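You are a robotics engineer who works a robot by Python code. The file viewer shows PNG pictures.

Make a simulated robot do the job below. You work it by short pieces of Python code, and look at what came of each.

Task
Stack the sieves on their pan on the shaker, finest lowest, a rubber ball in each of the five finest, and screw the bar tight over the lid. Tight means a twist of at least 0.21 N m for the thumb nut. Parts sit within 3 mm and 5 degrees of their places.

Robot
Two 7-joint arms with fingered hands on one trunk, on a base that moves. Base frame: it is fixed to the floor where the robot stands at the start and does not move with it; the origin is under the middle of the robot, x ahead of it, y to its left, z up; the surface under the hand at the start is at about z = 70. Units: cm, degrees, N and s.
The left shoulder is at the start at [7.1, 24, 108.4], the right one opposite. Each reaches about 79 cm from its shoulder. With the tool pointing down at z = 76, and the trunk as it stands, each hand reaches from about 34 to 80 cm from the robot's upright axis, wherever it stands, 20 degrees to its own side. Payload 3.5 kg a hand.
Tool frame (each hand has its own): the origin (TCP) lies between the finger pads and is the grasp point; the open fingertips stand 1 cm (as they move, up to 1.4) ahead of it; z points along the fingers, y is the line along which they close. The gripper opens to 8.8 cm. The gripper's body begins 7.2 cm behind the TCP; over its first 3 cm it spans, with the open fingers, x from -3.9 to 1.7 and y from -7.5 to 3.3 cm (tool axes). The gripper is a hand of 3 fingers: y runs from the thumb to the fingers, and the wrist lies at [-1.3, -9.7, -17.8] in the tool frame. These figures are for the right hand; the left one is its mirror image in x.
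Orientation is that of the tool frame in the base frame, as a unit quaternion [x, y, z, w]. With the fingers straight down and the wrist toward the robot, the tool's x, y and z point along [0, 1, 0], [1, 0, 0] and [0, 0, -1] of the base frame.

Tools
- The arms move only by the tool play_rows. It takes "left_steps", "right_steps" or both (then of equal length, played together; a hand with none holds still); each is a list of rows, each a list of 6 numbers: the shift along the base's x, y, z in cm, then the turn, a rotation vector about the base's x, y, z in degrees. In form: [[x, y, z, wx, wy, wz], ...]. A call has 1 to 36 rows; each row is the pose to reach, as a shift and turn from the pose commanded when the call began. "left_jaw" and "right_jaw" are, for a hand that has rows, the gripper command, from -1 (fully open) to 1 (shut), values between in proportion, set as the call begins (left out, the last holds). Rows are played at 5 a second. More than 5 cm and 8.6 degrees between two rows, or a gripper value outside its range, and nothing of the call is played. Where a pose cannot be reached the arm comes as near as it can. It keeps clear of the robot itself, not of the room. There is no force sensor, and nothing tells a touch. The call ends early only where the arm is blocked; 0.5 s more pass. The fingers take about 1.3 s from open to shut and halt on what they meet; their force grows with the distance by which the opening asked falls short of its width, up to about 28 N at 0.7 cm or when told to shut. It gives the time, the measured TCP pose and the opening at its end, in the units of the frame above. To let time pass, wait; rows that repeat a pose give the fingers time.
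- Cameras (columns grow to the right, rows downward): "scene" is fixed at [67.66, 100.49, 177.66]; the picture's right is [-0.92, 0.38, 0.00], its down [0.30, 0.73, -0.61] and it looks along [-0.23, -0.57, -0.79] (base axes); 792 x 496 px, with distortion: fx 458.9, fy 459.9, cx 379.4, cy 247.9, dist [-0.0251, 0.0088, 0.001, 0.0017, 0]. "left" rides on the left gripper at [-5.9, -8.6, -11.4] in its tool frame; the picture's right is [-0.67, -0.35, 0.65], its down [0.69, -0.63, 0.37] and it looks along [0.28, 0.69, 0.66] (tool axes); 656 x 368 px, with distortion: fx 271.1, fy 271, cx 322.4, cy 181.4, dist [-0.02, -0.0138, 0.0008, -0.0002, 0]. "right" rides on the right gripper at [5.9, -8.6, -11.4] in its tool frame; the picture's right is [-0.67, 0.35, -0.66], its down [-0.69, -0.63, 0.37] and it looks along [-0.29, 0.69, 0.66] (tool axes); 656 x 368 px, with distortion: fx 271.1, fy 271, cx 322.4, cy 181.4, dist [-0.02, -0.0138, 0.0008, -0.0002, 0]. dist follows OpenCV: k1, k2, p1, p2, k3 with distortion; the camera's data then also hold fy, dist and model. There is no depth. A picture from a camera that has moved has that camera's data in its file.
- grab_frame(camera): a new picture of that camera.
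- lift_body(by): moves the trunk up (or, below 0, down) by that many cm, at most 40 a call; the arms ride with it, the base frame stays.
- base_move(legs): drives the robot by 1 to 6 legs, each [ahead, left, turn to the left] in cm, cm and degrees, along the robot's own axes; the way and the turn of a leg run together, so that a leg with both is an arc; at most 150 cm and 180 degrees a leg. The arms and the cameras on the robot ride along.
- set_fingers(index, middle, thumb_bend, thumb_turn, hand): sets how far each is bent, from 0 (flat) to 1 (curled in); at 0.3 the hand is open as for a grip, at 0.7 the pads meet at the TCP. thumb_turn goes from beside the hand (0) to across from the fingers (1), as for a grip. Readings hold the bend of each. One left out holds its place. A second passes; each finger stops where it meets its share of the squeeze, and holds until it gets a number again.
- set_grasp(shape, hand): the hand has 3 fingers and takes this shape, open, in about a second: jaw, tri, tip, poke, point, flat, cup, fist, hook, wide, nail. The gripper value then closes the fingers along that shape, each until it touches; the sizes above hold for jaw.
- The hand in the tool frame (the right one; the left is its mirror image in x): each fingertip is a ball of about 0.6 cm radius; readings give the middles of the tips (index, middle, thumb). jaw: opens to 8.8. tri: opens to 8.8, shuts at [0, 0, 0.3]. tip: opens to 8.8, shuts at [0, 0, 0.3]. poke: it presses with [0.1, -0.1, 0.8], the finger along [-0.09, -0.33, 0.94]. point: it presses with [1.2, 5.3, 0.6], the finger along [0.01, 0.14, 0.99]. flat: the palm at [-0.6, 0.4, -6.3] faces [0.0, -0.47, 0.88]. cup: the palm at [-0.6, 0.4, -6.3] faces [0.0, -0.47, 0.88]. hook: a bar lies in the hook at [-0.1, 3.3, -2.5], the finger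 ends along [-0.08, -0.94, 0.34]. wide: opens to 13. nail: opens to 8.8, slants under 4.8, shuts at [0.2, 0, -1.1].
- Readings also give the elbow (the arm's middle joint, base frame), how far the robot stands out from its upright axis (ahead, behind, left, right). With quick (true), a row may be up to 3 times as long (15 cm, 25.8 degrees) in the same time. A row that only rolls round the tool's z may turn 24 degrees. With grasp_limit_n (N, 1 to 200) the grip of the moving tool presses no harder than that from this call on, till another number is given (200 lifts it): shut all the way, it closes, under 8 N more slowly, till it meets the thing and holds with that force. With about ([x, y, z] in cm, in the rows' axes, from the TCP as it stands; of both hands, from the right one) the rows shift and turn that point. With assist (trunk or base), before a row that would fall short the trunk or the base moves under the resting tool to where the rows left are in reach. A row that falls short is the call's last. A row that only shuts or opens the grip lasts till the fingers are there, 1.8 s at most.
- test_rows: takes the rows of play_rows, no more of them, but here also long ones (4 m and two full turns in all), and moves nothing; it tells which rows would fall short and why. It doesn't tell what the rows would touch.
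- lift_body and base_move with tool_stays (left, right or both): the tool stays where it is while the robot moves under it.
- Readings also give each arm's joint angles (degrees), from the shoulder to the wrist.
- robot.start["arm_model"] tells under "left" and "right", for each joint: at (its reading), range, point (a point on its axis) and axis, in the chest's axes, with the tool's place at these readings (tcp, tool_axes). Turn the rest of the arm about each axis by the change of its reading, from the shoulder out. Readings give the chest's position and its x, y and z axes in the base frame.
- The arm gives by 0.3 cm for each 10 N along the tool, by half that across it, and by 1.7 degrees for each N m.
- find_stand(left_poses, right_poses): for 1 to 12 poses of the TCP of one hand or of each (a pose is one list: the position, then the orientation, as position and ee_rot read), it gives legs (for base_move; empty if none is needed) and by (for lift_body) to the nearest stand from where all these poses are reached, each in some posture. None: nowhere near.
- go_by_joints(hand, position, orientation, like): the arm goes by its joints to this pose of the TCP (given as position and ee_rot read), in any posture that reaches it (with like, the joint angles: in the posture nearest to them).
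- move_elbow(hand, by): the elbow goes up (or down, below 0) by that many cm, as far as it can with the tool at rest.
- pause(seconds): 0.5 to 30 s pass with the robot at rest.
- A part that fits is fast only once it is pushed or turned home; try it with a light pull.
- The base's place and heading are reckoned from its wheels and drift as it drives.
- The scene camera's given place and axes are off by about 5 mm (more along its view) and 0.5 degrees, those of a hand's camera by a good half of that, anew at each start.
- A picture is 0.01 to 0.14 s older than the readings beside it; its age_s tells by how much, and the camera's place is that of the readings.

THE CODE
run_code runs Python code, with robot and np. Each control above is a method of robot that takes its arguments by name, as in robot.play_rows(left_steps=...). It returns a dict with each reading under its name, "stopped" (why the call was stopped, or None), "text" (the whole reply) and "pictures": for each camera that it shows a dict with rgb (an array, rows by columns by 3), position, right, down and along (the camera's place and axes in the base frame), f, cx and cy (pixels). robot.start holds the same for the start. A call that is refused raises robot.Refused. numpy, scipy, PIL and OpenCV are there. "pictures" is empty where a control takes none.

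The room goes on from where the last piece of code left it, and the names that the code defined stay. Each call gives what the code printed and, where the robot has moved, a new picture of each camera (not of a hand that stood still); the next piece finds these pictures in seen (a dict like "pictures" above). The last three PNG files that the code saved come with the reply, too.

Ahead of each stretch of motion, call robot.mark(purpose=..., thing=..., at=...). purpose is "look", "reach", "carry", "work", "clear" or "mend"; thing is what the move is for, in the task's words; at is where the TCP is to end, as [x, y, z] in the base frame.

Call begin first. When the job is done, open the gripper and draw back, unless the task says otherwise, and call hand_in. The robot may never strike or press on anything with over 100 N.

Request:
begin()

```text
The code runs in /workdir/runs/start0.
clock: 0.0
left_position: [33.59, 38.06, 119.42]
left_ee_rot: [0.707, 0.707, 0.0, 0.0]
left_width: 8.77
left_shape: jaw
left_bend: [0.3, 0.3, 0.3, 0.97]
left_fingertips: [[-0.53, 4.85, 0.2], [0.85, 5.02, 0.24], [-0.02, -4.99, 0.08]]
left_joint angles: [-4.0, 101.2, 74.0, 114.6, 154.6, -132.7, 85.0]
left_elbow: [9.87, 52.92, 116.76]
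right_position: [34.01, 4.7, 113.08]
right_ee_rot: [0.707, 0.707, -0.001, -0.001]
right_width: 8.74
right_shape: jaw
right_bend: [0.3, 0.3, 0.3, 0.97]
right_fingertips: [[0.52, 4.87, 0.22], [-0.92, 4.97, 0.36], [0.06, -4.95, 0.08]]
right_joint angles: [144.0, 40.0, -73.1, 116.0, -117.8, 114.8, -109.9]
right_elbow: [30.4, -24.81, 132.98]
trunk travel left (down, up): [-17.2, 28.3]
robot x, y, heading: [-0.2, -0.04, 0.1]
stands out: [40.4, 23.1, 60.0, 30.7]
chest position: [3.67, 0.21, 109.08]
chest axes: [[0.9772, -0.0003, -0.2122], [0.0, 1.0, -0.0016], [0.2122, 0.0016, 0.9772]]
at 0 s; pictures: scene, right, left
```

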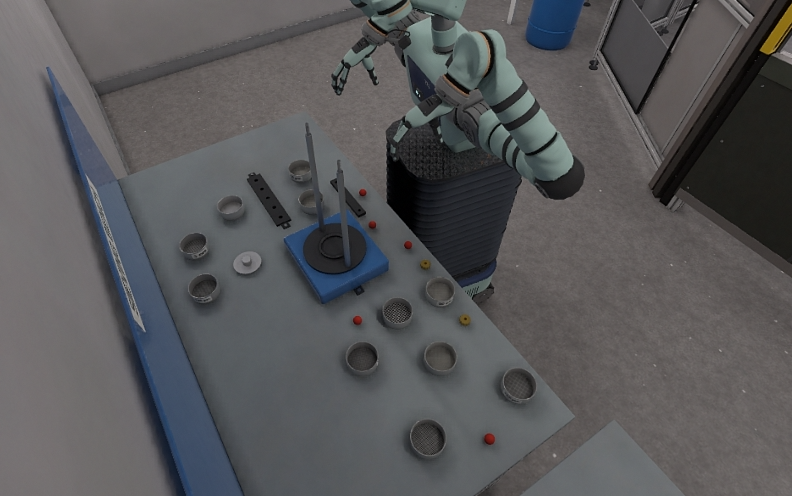

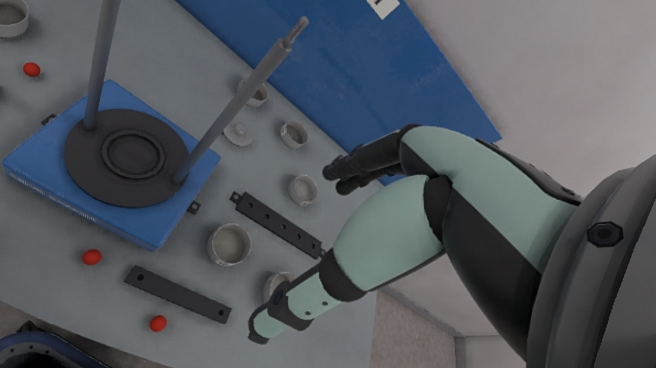

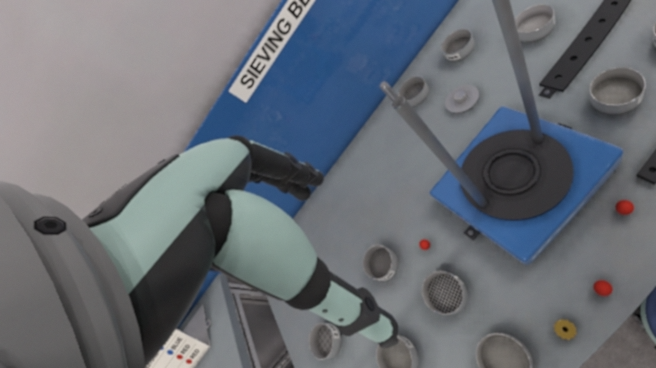

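```python
import cv2, os, json
from PIL import Image
print(robot.start.keys())
P=robot.start['pictures']
for k,v in P.items():
    print(k,{a:(b if a!='rgb' else b.shape) for a,b in v.items()})
print(robot.start['arm_model'])
def crop(img,x0,y0,x1,y1,s,name):
    im=cv2.resize(img[y0:y1,x0:x1],None,fx=s,fy=s,interpolation=cv2.INTER_CUBIC)
    Image.fromarray(im).save(name)
crop(P['scene']['rgb'],160,110,400,330,5,'a.png')
crop(P['scene']['rgb'],320,230,560,470,5,'b.png')
print(os.getcwd(),os.listdir('.'))
```

```text
dict_keys(['stopped', 'text', 'clock', 'left_position', 'left_ee_rot', 'left_width', 'left_shape', 'left_bend', 'left_fingertips', 'left_joint angles', 'left_elbow', 'right_position', 'right_ee_rot', 'right_width', 'right_shape', 'right_bend', 'right_fingertips', 'right_joint angles', 'right_elbow', 'trunk travel left (down, up)', 'robot x, y, heading', 'stands out', 'chest position', 'chest axes', 'pictures', 'arm_model'])
scene {'position': array([ 67.66, 100.49, 177.66]), 'right': array([-0.9239,  0.3825,  0.    ]), 'down': array([ 0.3022,  0.7298, -0.6132]), 'along': array([-0.2346, -0.5666, -0.7899]), 'f': 458.9, 'cx': 379.4, 'cy': 247.9, 'fy': 459.9, 'dist': array([-0.0251,  0.0088,  0.001 ,  0.0017,  0.    ]), 'model': 'radial', 'age_s': 0.054, 'rgb': (496, 792, 3)}
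right {'position': array([ 25.48,  10.57, 124.67]), 'right': array([ 0.3504, -0.6691,  0.6554]), 'down': array([-0.6293, -0.6865, -0.3644]), 'along': array([ 0.6936, -0.2847, -0.6616]), 'f': 271.1, 'cx': 322.4, 'cy': 181.4, 'fy': 271.0, 'dist': array([-0.02  , -0.0138,  0.0008, -0.0002,  0.    ]), 'model': 'radial', 'age_s': 0.024, 'rgb': (368, 656, 3)}
left {'position': array([ 25.11,  32.31, 130.85]), 'right': array([-0.3488, -0.671 , -0.6543]), 'down': array([-0.6301,  0.6847, -0.3662]), 'along': array([ 0.6938,  0.2845, -0.6616]), 'f': 271.1, 'cx': 322.4, 'cy': 181.4, 'fy': 271.0, 'dist': array([-0.02  , -0.0138,  0.0008, -0.0002,  0.    ]), 'model': 'radial', 'age_s': 0.046, 'rgb': (368, 656, 3)}
{'left': {'at': [-3.96, 101.18, 73.97, 114.59, 154.59, -132.69, 85.02], 'range': [[-66.0, 170.0], [-23.0, 147.0], [-147.0, 147.0], [2.0, 144.0], [-164.0, 164.0], [-164.0, 164.0], [-172.0, 172.0]], 'point': [[3.7, 17.12, 0.1], [3.56, 23.86, 0.12], [3.49, 32.72, 1.89], [4.3, 52.87, 8.68], [7.54, 49.98, 17.23], [13.6, 38.85, 31.97], [17.77, 38.86, 28.39]], 'axis': [[0.0011, -0.9549, -0.297], [0.9978, 0.0208, -0.0634], [0.008, -0.9806, -0.1957], [0.9407, 0.0738, -0.3311], [-0.3118, 0.573, -0.758], [-0.9414, -0.0744, -0.3289], [-0.7588, -0.0018, 0.6514]], 'slides': [False, False, False, False, False, False, False], 'tcp': [26.87, 37.62, 16.67], 'tool_axes': [[-0.0001, 1.0, 0.0026], [0.9769, -0.0004, 0.214], [0.214, 0.0025, -0.9768]]}, 'right': {'at': [143.99, 40.04, -73.11, 116.04, -117.77, 114.8, -109.86], 'range': [[-66.0, 170.0], [-23.0, 147.0], [-147.0, 147.0], [2.0, 144.0], [-164.0, 164.0], [-164.0, 164.0], [-172.0, 172.0]], 'point': [[3.71, -17.48, 0.05], [4.88, -23.16, 3.48], [9.75, -24.53, 10.96], [21.08, -24.9, 28.97], [20.15, -15.37, 29.61], [15.24, 3.07, 25.88], [19.4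, 3.08, 22.3]], 'axis': [[-0.0004, -0.9558, 0.294], [0.8104, -0.1726, -0.5599], [0.5397, -0.1519, 0.828], [-0.8417, -0.1177, 0.527], [-0.2526, 0.9484, -0.1916], [-0.1525, 0.2963, -0.9429], [0.7579, 0.0022, -0.6524]], 'slides': [False, False, False, False, False, False, False], 'tcp': [28.48, 4.38, 10.57], 'tool_axes': [[-0.0009, 1.0, 0.0023], [0.9771, 0.0004, 0.2127], [0.2127, 0.0025, -0.9771]]}}
/workdir/runs/start0 ['now.json', '.link', '.new', 'a.png', '.mark', '.shown', 'printed.txt', 'pics', 'b.png']
at 0 s; pictures: a.png, b.png
```

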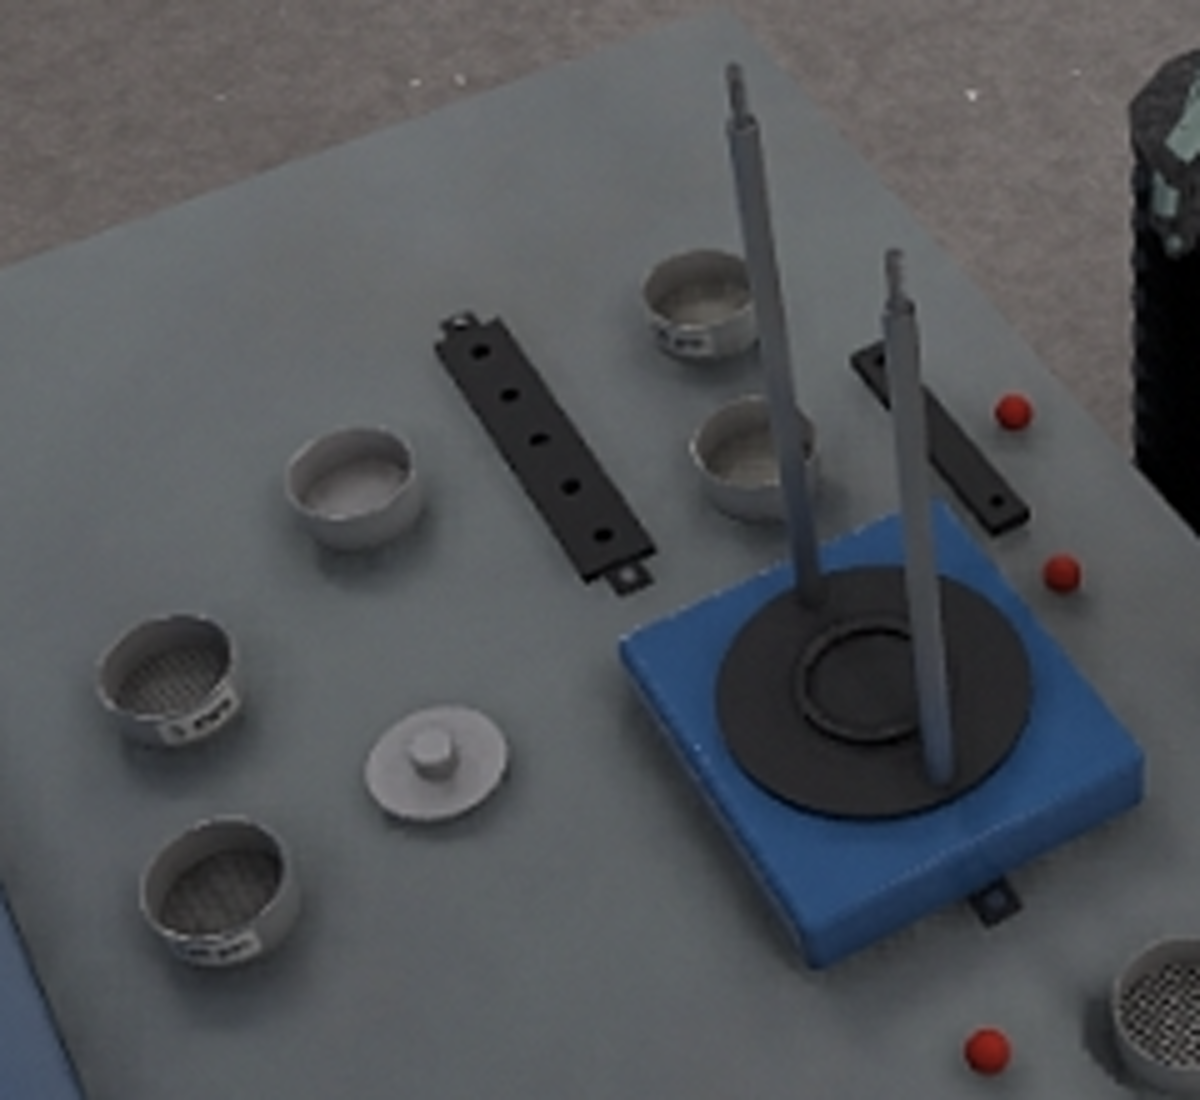

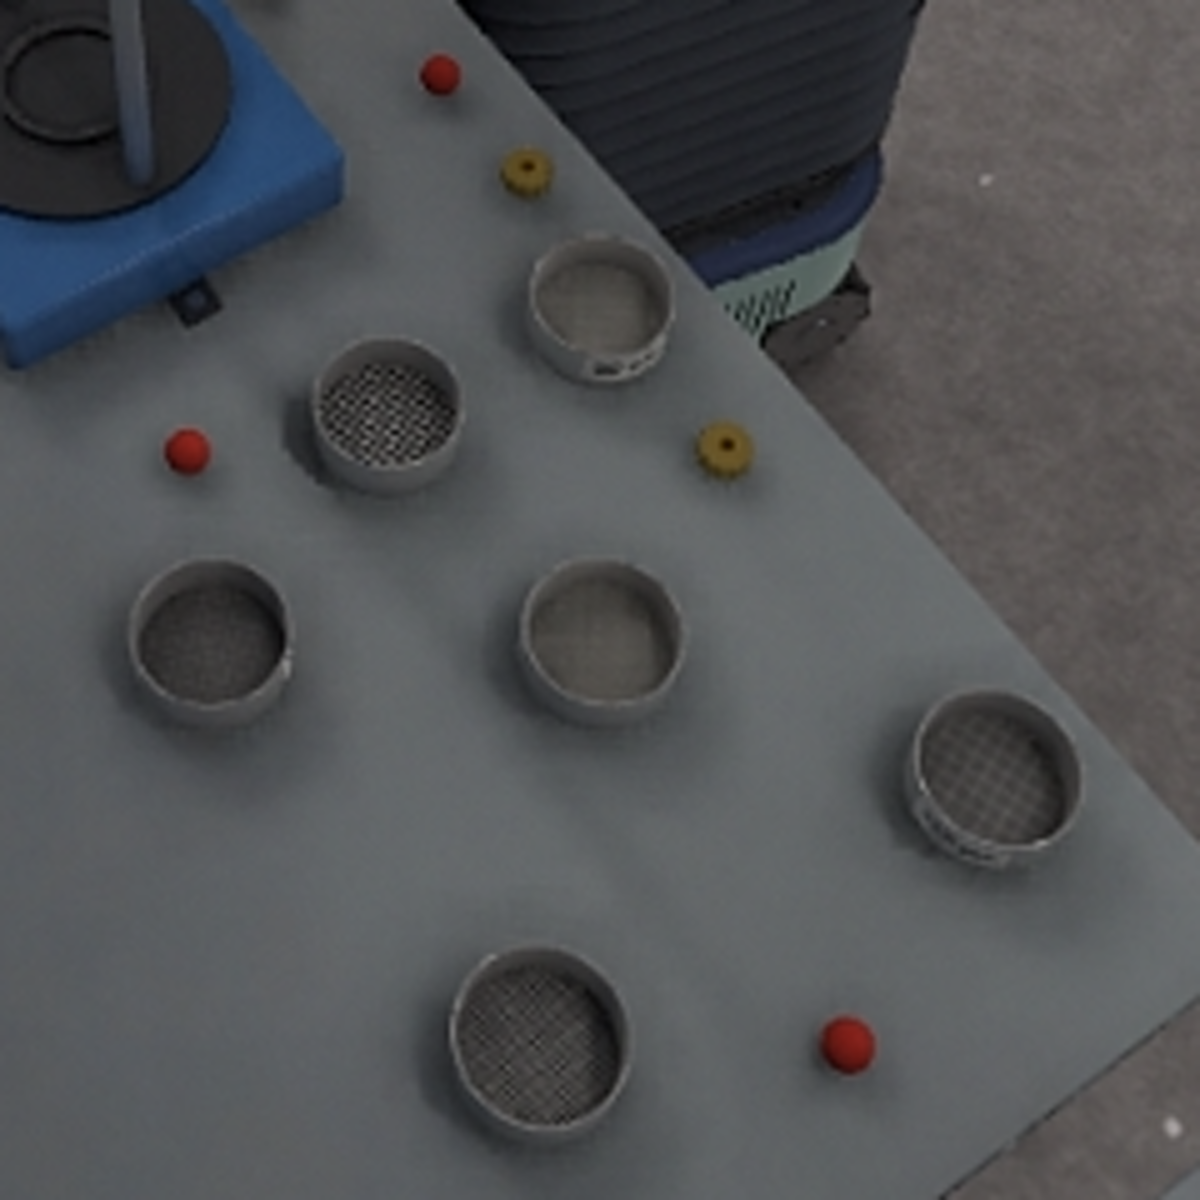

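```python
from scipy.spatial.transform import Rotation as Rot
from scipy.optimize import least_squares
def camK(c):
    return np.array([[c['f'],0,c['cx']],[0,c['fy'],c['cy']],[0,0,1.]])
def camR(c):
    R=np.array([c['right'],c['down'],c['along']],float)
    u,s,vt=np.linalg.svd(R); return u@vt
def ray(c,uv):
    p=cv2.undistortPoints(np.array(uv,float).reshape(-1,1,2),camK(c),np.array(c['dist'],float)).reshape(-1,2)
    d=np.c_[p,np.ones(len(p))]@camR(c)
    d/=np.linalg.norm(d,axis=1)[:,None]
    return d if np.ndim(uv)>1 else d[0]
def onz(c,uv,z):
    d=np.atleast_2d(ray(c,uv)); o=np.array(c['position'],float)
    t=(z-o[2])/d[:,2]; r=o+d*t[:,None]
    return r if np.ndim(uv)>1 else r[0]
def proj(c,X):
    X=np.array(X,float); Xc=(np.atleast_2d(X)-c['position'])@camR(c).T
    x=Xc[:,0]/Xc[:,2]; y=Xc[:,1]/Xc[:,2]; r2=x*x+y*y
    k1,k2,p1,p2,k3=c['dist']
    rad=1+k1*r2+k2*r2**2+k3*r2**3
    xd=x*rad+2*p1*x*y+p2*(r2+2*x*x); yd=y*rad+p1*(r2+2*y*y)+2*p2*x*y
    r=np.c_[c['f']*xd+c['cx'],c['fy']*yd+c['cy']]
    return r if X.ndim>1 else r[0]
def tri(obs):
    A=np.zeros((3,3));b=np.zeros(3)
    for c,uv in obs:
        d=ray(c,uv);M=np.eye(3)-np.outer(d,d);A+=M;b+=M@c['position']
    X=np.linalg.solve(A,b)
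    return X,[np.round(proj(c,X)-uv,1) for c,uv in obs]
np.set_printoptions(precision=2,suppress=True,linewidth=150)
def gam(im,g=0.7):
    return (255*(im/255.)**g).astype(np.uint8)
def crop(img,x0,y0,x1,y1,s,name,g=0.75,grid=0):
    im=cv2.resize(gam(img[y0:y1,x0:x1],g),None,fx=s,fy=s,interpolation=cv2.INTER_CUBIC)
    if grid:
        for x in range((x0//grid+1)*grid,x1,grid):
            X=int((x-x0+0.5)*s); cv2.line(im,(X,0),(X,8),(255,255,0),1); cv2.putText(im,str(x),(X-12,20),0,0.4,(255,255,0),1)
        for y in range((y0//grid+1)*grid,y1,grid):
            Y=int((y-y0+0.5)*s); cv2.line(im,(0,Y),(8,Y),(255,255,0),1); cv2.putText(im,str(y),(10,Y+4),0,0.4,(255,255,0),1)
    if name: Image.fromarray(im).save(name)
    return im
crop(P['right']['rgb'],0,0,360,368,3.5,'a.png',grid=20)
crop(P['left']['rgb'],296,0,656,368,3.5,'b.png',grid=20)
S0=P['scene'];R0=P['right'];L0=P['left']
def reds(c):
    im=c['rgb'].astype(float)
    m=((im[...,0]>1.8*im[...,1])&(im[...,0]>1.8*im[...,2])&(im[...,0]>50)).astype(np.uint8)
    n,l,st,ce=cv2.connectedComponentsWithStats(m)
    return [(ce[i],st[i,4]) for i in range(1,n) if st[i,4]>8]
for k in P:
    print(k)
    for ce,a in reds(P[k]): print(ce,a,onz(P[k],ce,71))
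```

```text
scene
[362.29 191.85] 34 [32.32  0.57 71.  ]
[372.09 223.97] 33 [34.51 14.56 71.  ]
[407.88 244.12] 42 [27.65 25.9  71.  ]
[357.13 319.85] 60 [50.52 43.79 71.  ]
[489.23 438.51] 87 [33.92 82.99 71.  ]
right
[31.25 69.21] 189 [50.   44.25 71.  ]
[ 91.36 256.7 ] 240 [33.82 14.79 71.  ]
[157.64 323.1 ] 207 [31.52  0.53 71.  ]
left
[624.28 207.02] 211 [34.08 14.43 71.  ]
[424.43 244.27] 79 [50.11 43.77 71.  ]
[602.55 287.7 ] 229 [27.19 25.85 71.  ]
[179.44 356.33] 9 [ 75.83 151.48  71.  ]
[188.67 361.11] 9 [ 70.86 144.27  71.  ]
at 0 s; pictures: a.png, b.png
```

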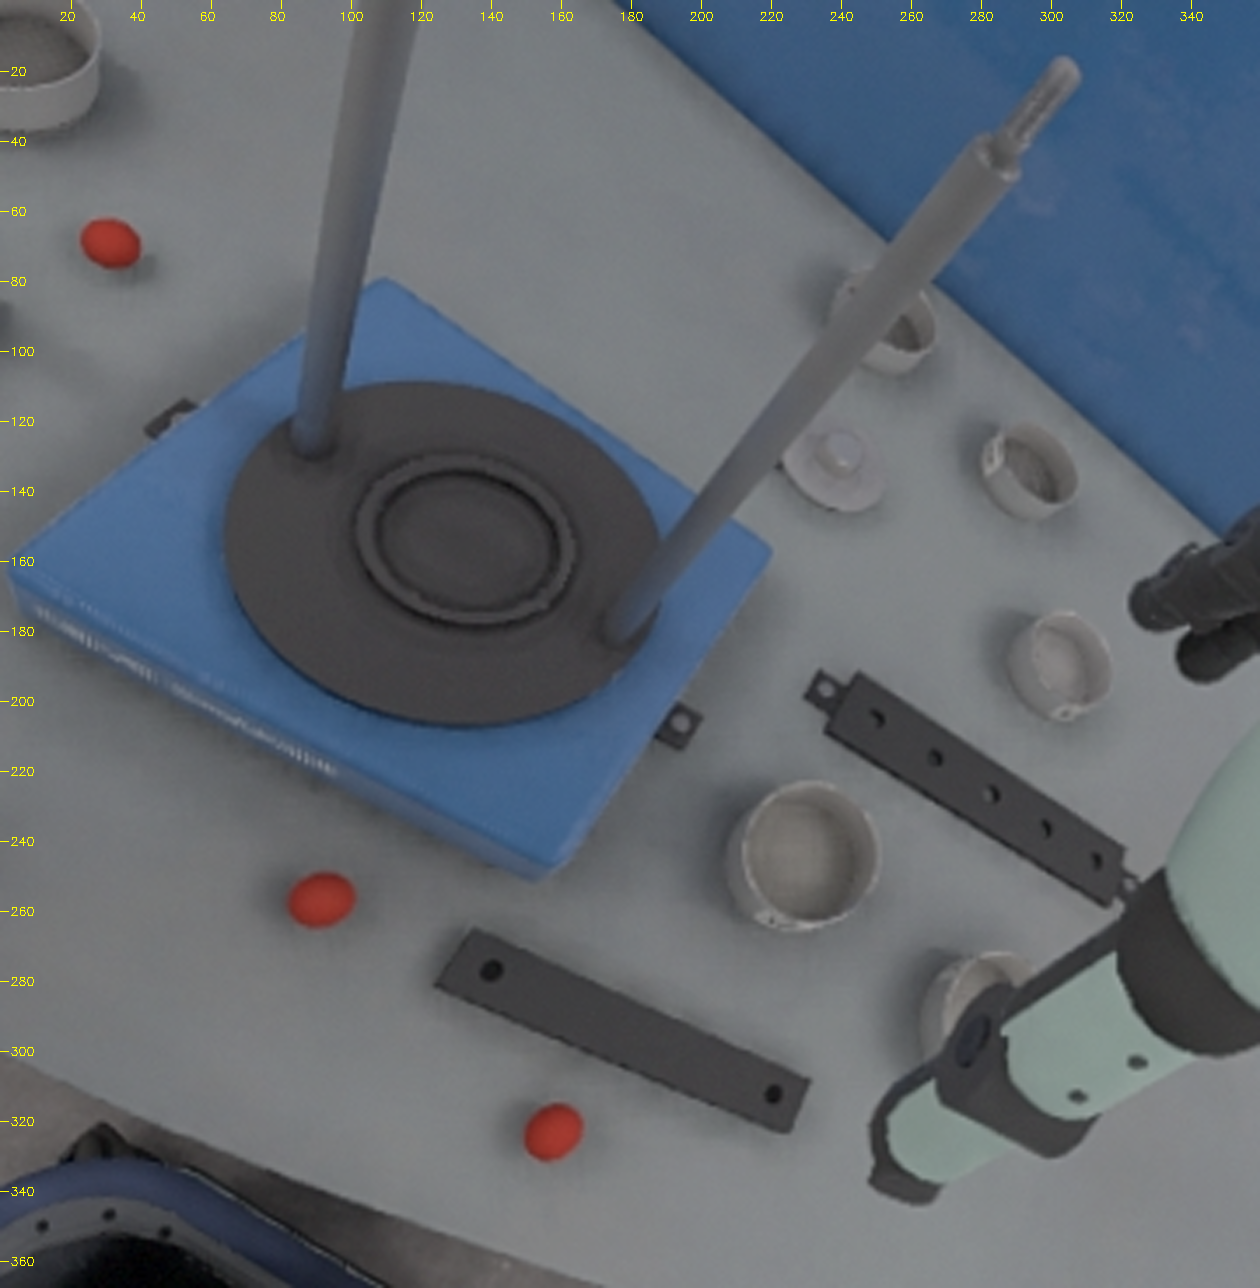

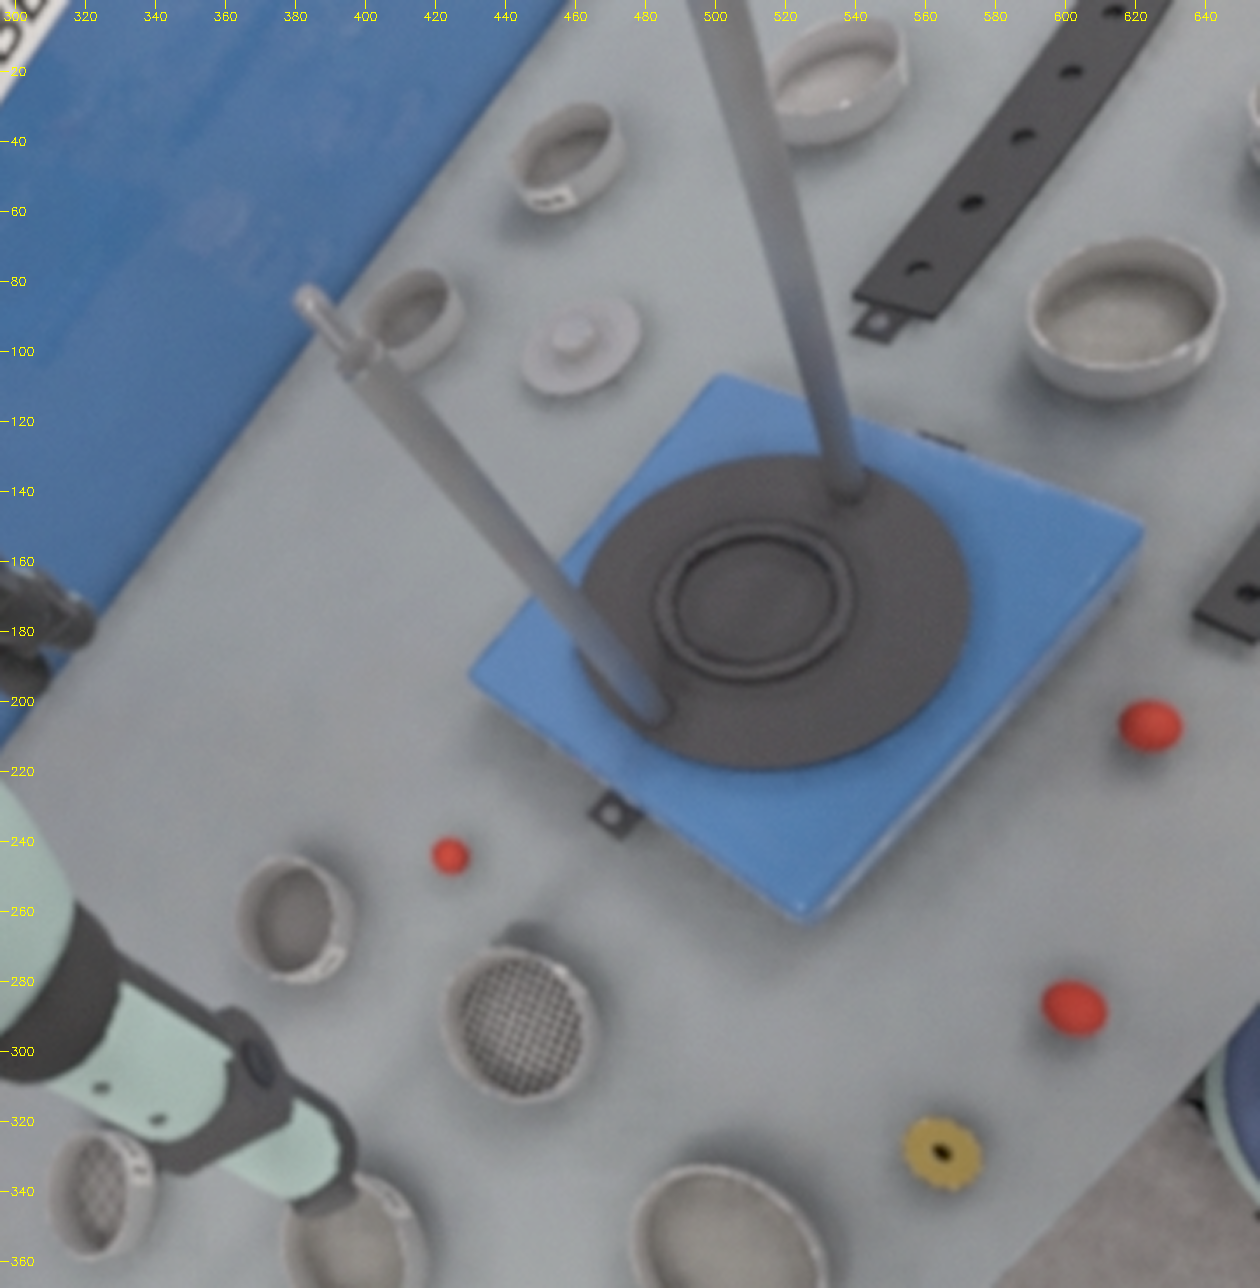

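```python
print('ballA',tri([(S0,(372.09,223.97)),(R0,(91.36,256.7)),(L0,(624.28,207.02))]))
print('ballD',tri([(S0,(357.13,319.85)),(R0,(31.25,69.21)),(L0,(424.43,244.27))]))
print('ballC',tri([(S0,(407.88,244.12)),(L0,(602.55,287.7))]))
print('ballB',tri([(S0,(362.29,191.85)),(R0,(157.64,323.1))]))
print('tipR',tri([(S0,(306.3,122.8)),(R0,(303.5,19))]))
print('tipL',tri([(S0,(338.5,160.3)),(L0,(383.3,83.5))]))
print('shR',tri([(S0,(308.1,134.3)),(R0,(284.3,45))]))
print('shL',tri([(S0,(339.7,171.3)),(L0,(398.5,101.5))]))
print('ring',tri([(S0,(334.3,245.8)),(R0,(133,153.3)),(L0,(511.3,171))]))
print('footR',tri([(S0,(321.3,229.5)),(R0,(178,179.5)),(L0,(537.6,138.5))]))
print('footL',tri([(S0,(347.3,265)),(R0,(89.3,126.5)),(L0,(482,202))]))
print('corner',tri([(S0,(283.8,237.6)),(R0,(220,157)),(L0,(501.5,106.3))]))
print('corner',tri([(S0,(322.5,297)),(R0,(109,79)),(L0,(429.5,193))]))
print('corner',tri([(S0,(388.3,260)),(R0,(2,158)),(L0,(526,262))]))
print('barholes',tri([(S0,(358.8,209.6)),(R0,(140,277)),(L0,(652,169))]),tri([(S0,(335,181.6)),(R0,(220.5,312.3))]))
print('lid',tri([(S0,(246,258.7)),(R0,(240,127.5)),(L0,(459,95.5))]))
print('nut',tri([(S0,(425,262.8)),(L0,(564.7,329))]),onz(S0,(465,318.3),71.5))
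rims={'S1':(300.5,168.5),'S2':(310.5,198.5),'pan':(230,204.5),'S3':(193.2,243.3),'S4':(202.7,285),'S5':(439.8,288.5),'S6':(397,310.5),'S7':(361.8,356),'S8':(440,356),'S9':(518.8,383),'S10':(427.3,436.5)}
for k,v in rims.items(): print(k,onz(S0,v,73.3))
print(onz(S0,[(574,416),(304,113),(120,180),(500,480),(240,490)],70))
crop(S0['rgb'],170,140,340,320,7,'a.png',grid=10)
crop(S0['rgb'],335,250,545,465,6,'b.png',grid=10)
```

```text
ballA (array([34.13, 14.55, 70.86]), [array([ 1.1, -0.1]), array([ 3.1, -0.5]), array([-1. ,  0.5])])
ballD (array([50.2 , 43.92, 71.04]), [array([ 1.3, -0.1]), array([2.6, 0.8]), array([-0.9,  0.1])])
ballC (array([27.35, 25.7 , 70.55]), [array([0.6, 0.1]), array([-0.3, -1.2])])
ballB (array([31.87,  0.25, 70.42]), [array([1. , 0.2]), array([ 2.2, -1.1])])
tipR (array([ 50.14,  14.78, 113.2 ]), [array([-0.1, -0.1]), array([-0.4,  0. ])])
tipL (array([ 47.48,  29.25, 112.91]), [array([-0., -0.]), array([0. , 0.1])])
shR (array([ 50.15,  14.7 , 109.98]), [array([-0.3, -0.4]), array([-1.2,  0.1])])
shL (array([ 47.44,  29.25, 109.78]), [array([-0., -0.]), array([0. , 0.1])])
ring (array([48.61, 21.93, 75.88]), [array([ 1. , -0.3]), array([2.6, 1.1]), array([-2.1,  0.9])])
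footR (array([50.31, 14.32, 75.4 ]), [array([ 0. , -0.2]), array([0.2, 0.6]), array([-1. ,  0.4])])
footL (array([47.53, 29.33, 75.49]), [array([ 0.6, -0.2]), array([2.6, 0.2]), array([-0.5,  1. ])])
corner (array([61.13, 12.19, 74.3 ]), [array([ 0.2, -0.1]), array([1.1, 0.1]), array([-0.4,  1. ])])
corner (array([57.04, 35.49, 74.17]), [array([-0.1, -0.5]), array([1.1, 0.8]), array([-0.8,  1. ])])
corner (array([35.97, 31.61, 74.8 ]), [array([ 1.6, -0.4]), array([2.1, 2.5]), array([-3.9, -1.4])])
barholes (array([35.75,  7.12, 70.57]), [array([ 0.9, -0.1]), array([ 2.7, -0.5]), array([-0.9,  1. ])]) (array([38.52, -7.99, 70.07]), [array([0.9, 0.4]), array([ 1.7, -0.7])])
lid (array([73.  , 14.06, 72.34]), [array([0.7, 0.2]), array([1.3, 0.2]), array([-0.6,  0.6])])
nut (array([25.72, 34.07, 70.94]), [array([0.9, 0.1]), array([-0.4, -1.7])]) [24.34 54.42 71.5 ]
S1 [ 48.19 -15.34  73.3 ]
S2 [49.19 -0.81 73.3 ]
pan [73.22 -8.04 73.3 ]
S3 [86.24  3.24 73.3 ]
S4 [86.01 18.98 73.3 ]
S5 [26.92 44.62 73.3 ]
S6 [40.31 46.41 73.3 ]
S7 [53.37 54.73 73.3 ]
S8 [35.76 62.01 73.3 ]
S9 [21.77 75.18 73.3 ]
S10 [46.95 77.8  73.3 ]
[[ 12.83  86.07  70.  ]
 [ 37.44 -48.79  70.  ]
 [105.95 -37.4   70.  ]
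 [ 35.88  91.13  70.  ]
 [ 87.86  71.82  70.  ]]
at 0 s; pictures: a.png, b.png
```

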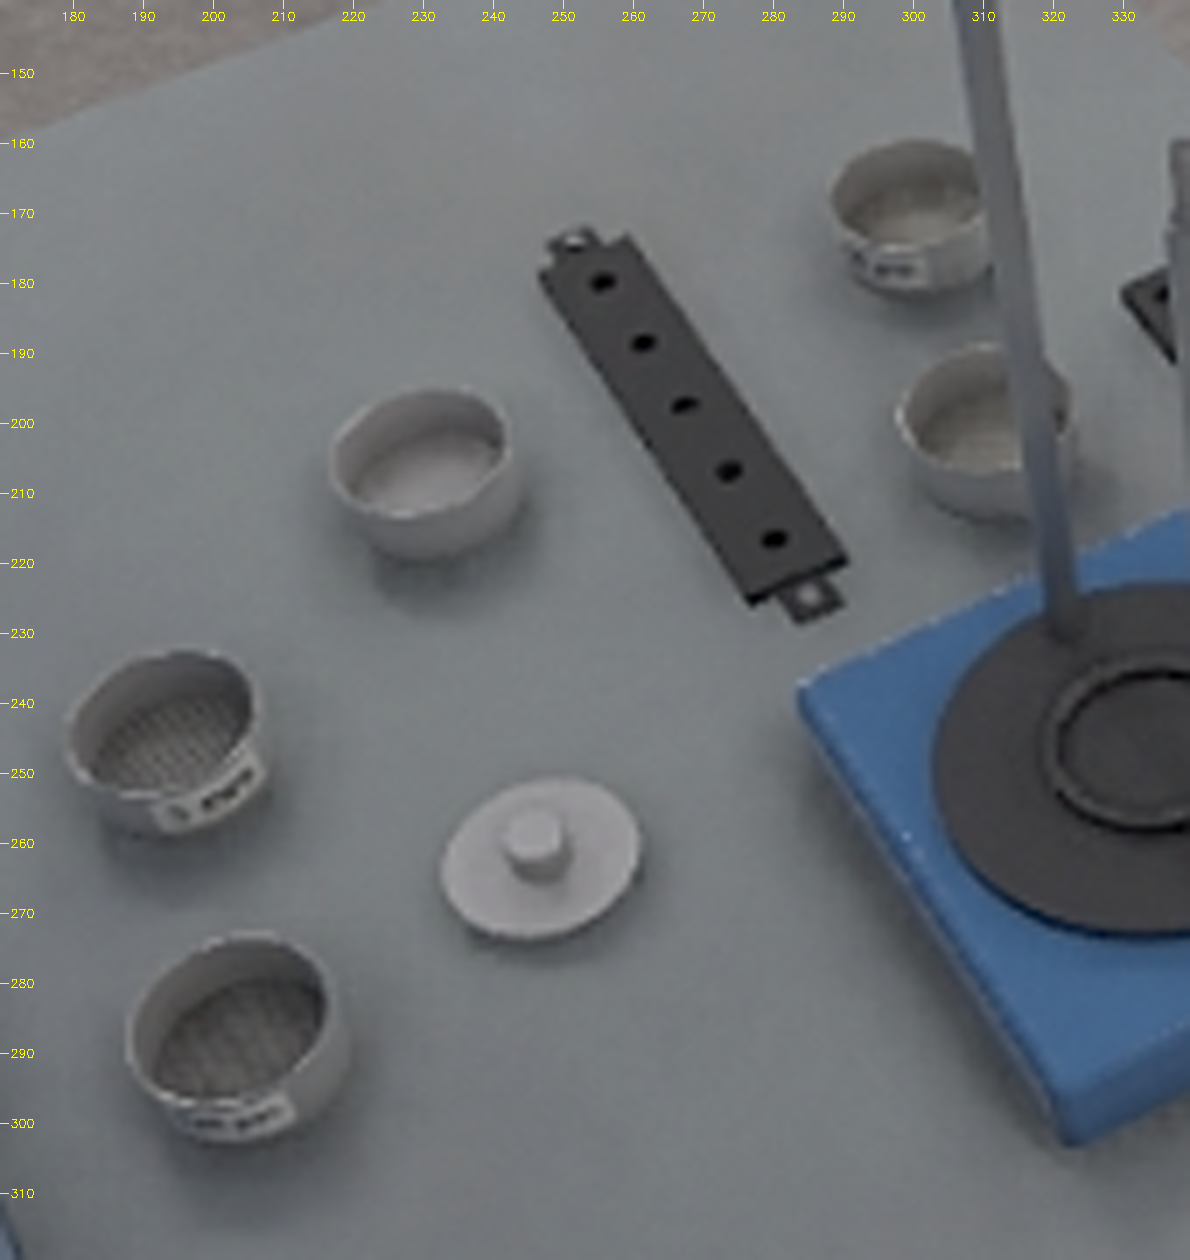

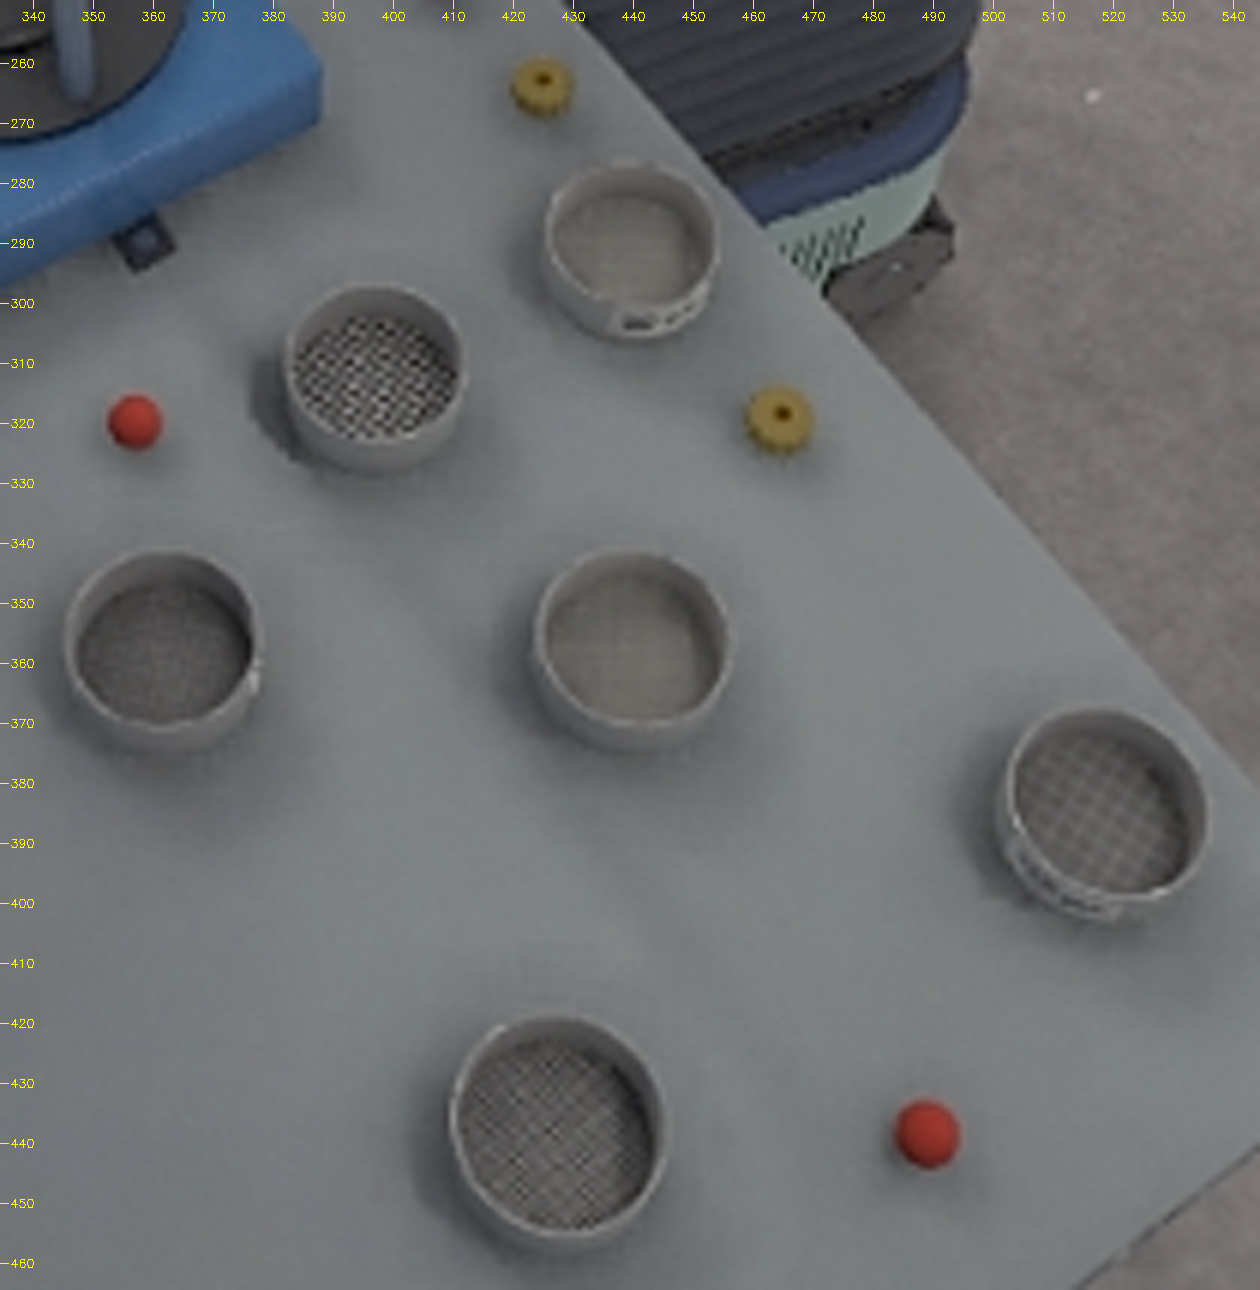

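```python
RD=np.array([[0,1,0],[1,0,0],[0,0,-1.]]).T  # columns: tool axes
def Rz(a): return Rot.from_euler('z',a,degrees=True).as_matrix()
def tool(yaw,pitch=0,roll=0):
    # pitch: about tool x ; roll: about tool y
    return Rz(yaw)@RD@Rot.from_euler('x',pitch,degrees=True).as_matrix()@Rot.from_euler('y',roll,degrees=True).as_matrix()
def pose(p,R): return [float(x) for x in p]+[float(x) for x in Rot.from_matrix(R).as_quat()]
pos={k:onz(S0,v,73.3) for k,v in rims.items()}
for k,yaw in [('S4',25),('S3',15),('pan',10)]:
    r=robot.find_stand(right_poses=[pose([*pos[k][:2],72],tool(yaw))]); print(k,r['text'])
r=robot.find_stand(right_poses=[pose([*pos['S4'][:2],72],tool(25)),pose([*pos['S3'][:2],72],tool(15)),pose([48.7,22,80],tool(15))],left_poses=[pose([*pos['S10'][:2],72],tool(40)),pose([33.9,83,71],tool(50)),pose([48.7,22,80],tool(0))]); print(r)
def rows_to(cur_p,cur_R,p,R):
    return [*(np.array(p)-cur_p),*np.degrees(Rot.from_matrix(R@cur_R.T).as_rotvec())]
st=robot.start
cp=np.array(st['right_position']);cR=Rot.from_quat(st['right_ee_rot']).as_matrix()
r=robot.test_rows(right_steps=[[float(x) for x in rows_to(cp,cR,[86,19,72],tool(25))]]);print(r)
r=robot.test_rows(right_steps=[[float(x) for x in rows_to(cp,cR,[73,-8,72],tool(10))]]);print(r)
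# base outline
print(onz(R0,[(30,322),(60,338),(100,362)],20),onz(R0,[(30,322),(60,338),(100,362)],30))
```

```text
S4 legs: [[7.5, -7.5, 0.0], [0.0, 0.0, 60.0]]
by: -10.0
S3 legs: [[7.5, 7.5, 0.0], [0.0, 0.0, 30.0]]
by: -10.0
pan legs: [[7.5, 0.0, 0.0]]
by: -10.0
{'stopped': None, 'text': 'legs: [[7.5, 7.5, 0.0], [0.0, 0.0, 30.0]]\nby: -10.0', 'legs': [[7.5, 7.5, 0.0], [0.0, 0.0, 30.0]], 'by': -10.0, 'pictures': {}}
{'stopped': None, 'text': 'right hand would fall short: row 1 (row 1: the arm is stretched; short by 24.6 cm and 9.0 degrees; no clear posture reaches the last pose from here; it does with the base 20.0 cm ahead and 0.0 to the left and the trunk moved by -15.0; with assist the robot looks for a place from which the rows are in reach)\nright fingertips at the last pose, as now bent (base frame): [[90.1, 21.5, 72.0], [90.8, 20.2, 71.9], [81.3, 16.8, 72.1]]', 'right hand would fall short': 'row 1 (row 1: the arm is stretched; short by 24.6 cm and 9.0 degrees; no clear posture reaches the last pose from here; it does with the base 20.0 cm ahead and 0.0 to the left and the trunk moved by -15.0; with assist the robot looks for a place from which the rows are in reach)', 'right fingertips at the last pose, as now bent (base frame)': [[90.1, 21.5, 72.0], [90.8, 20.2, 71.9], [81.3, 16.8, 72.1]], 'pictures': {}}
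{'stopped': None, 'text': 'every row is in reach\nright fingertips at the last pose, as now bent (base frame): [[77.6, -6.7, 72.0], [77.9, -8.1, 71.9], [67.9, -8.9, 72.1]]', 'every row is in reach': '', 'right fingertips at the last pose, as now bent (base frame)': [[77.6, -6.7, 72.0], [77.9, -8.1, 71.9], [67.9, -8.9, 72.1]], 'pictures': {}}
[[21.47 17.58 20.  ]
 [22.18  9.32 20.  ]
 [22.32 -2.8  20.  ]] [[21.85 16.91 30.  ]
 [22.49  9.44 30.  ]
 [22.63 -1.52 30.  ]]
at 0 s; pictures: scene
```

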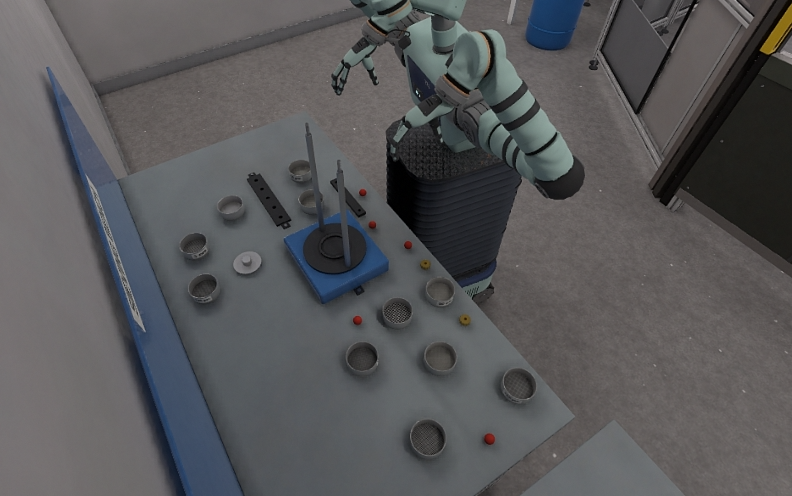

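```python
crop(S0['rgb'],310,0,600,320,4,'a.png',g=0.55,grid=20)
crop(L0['rgb'],0,0,656,368,2,'b.png',g=0.8)
crop(R0['rgb'],0,0,656,368,2,'c.png',g=0.8)
```

```text
at 0 s; pictures: a.png, b.png, c.png
```

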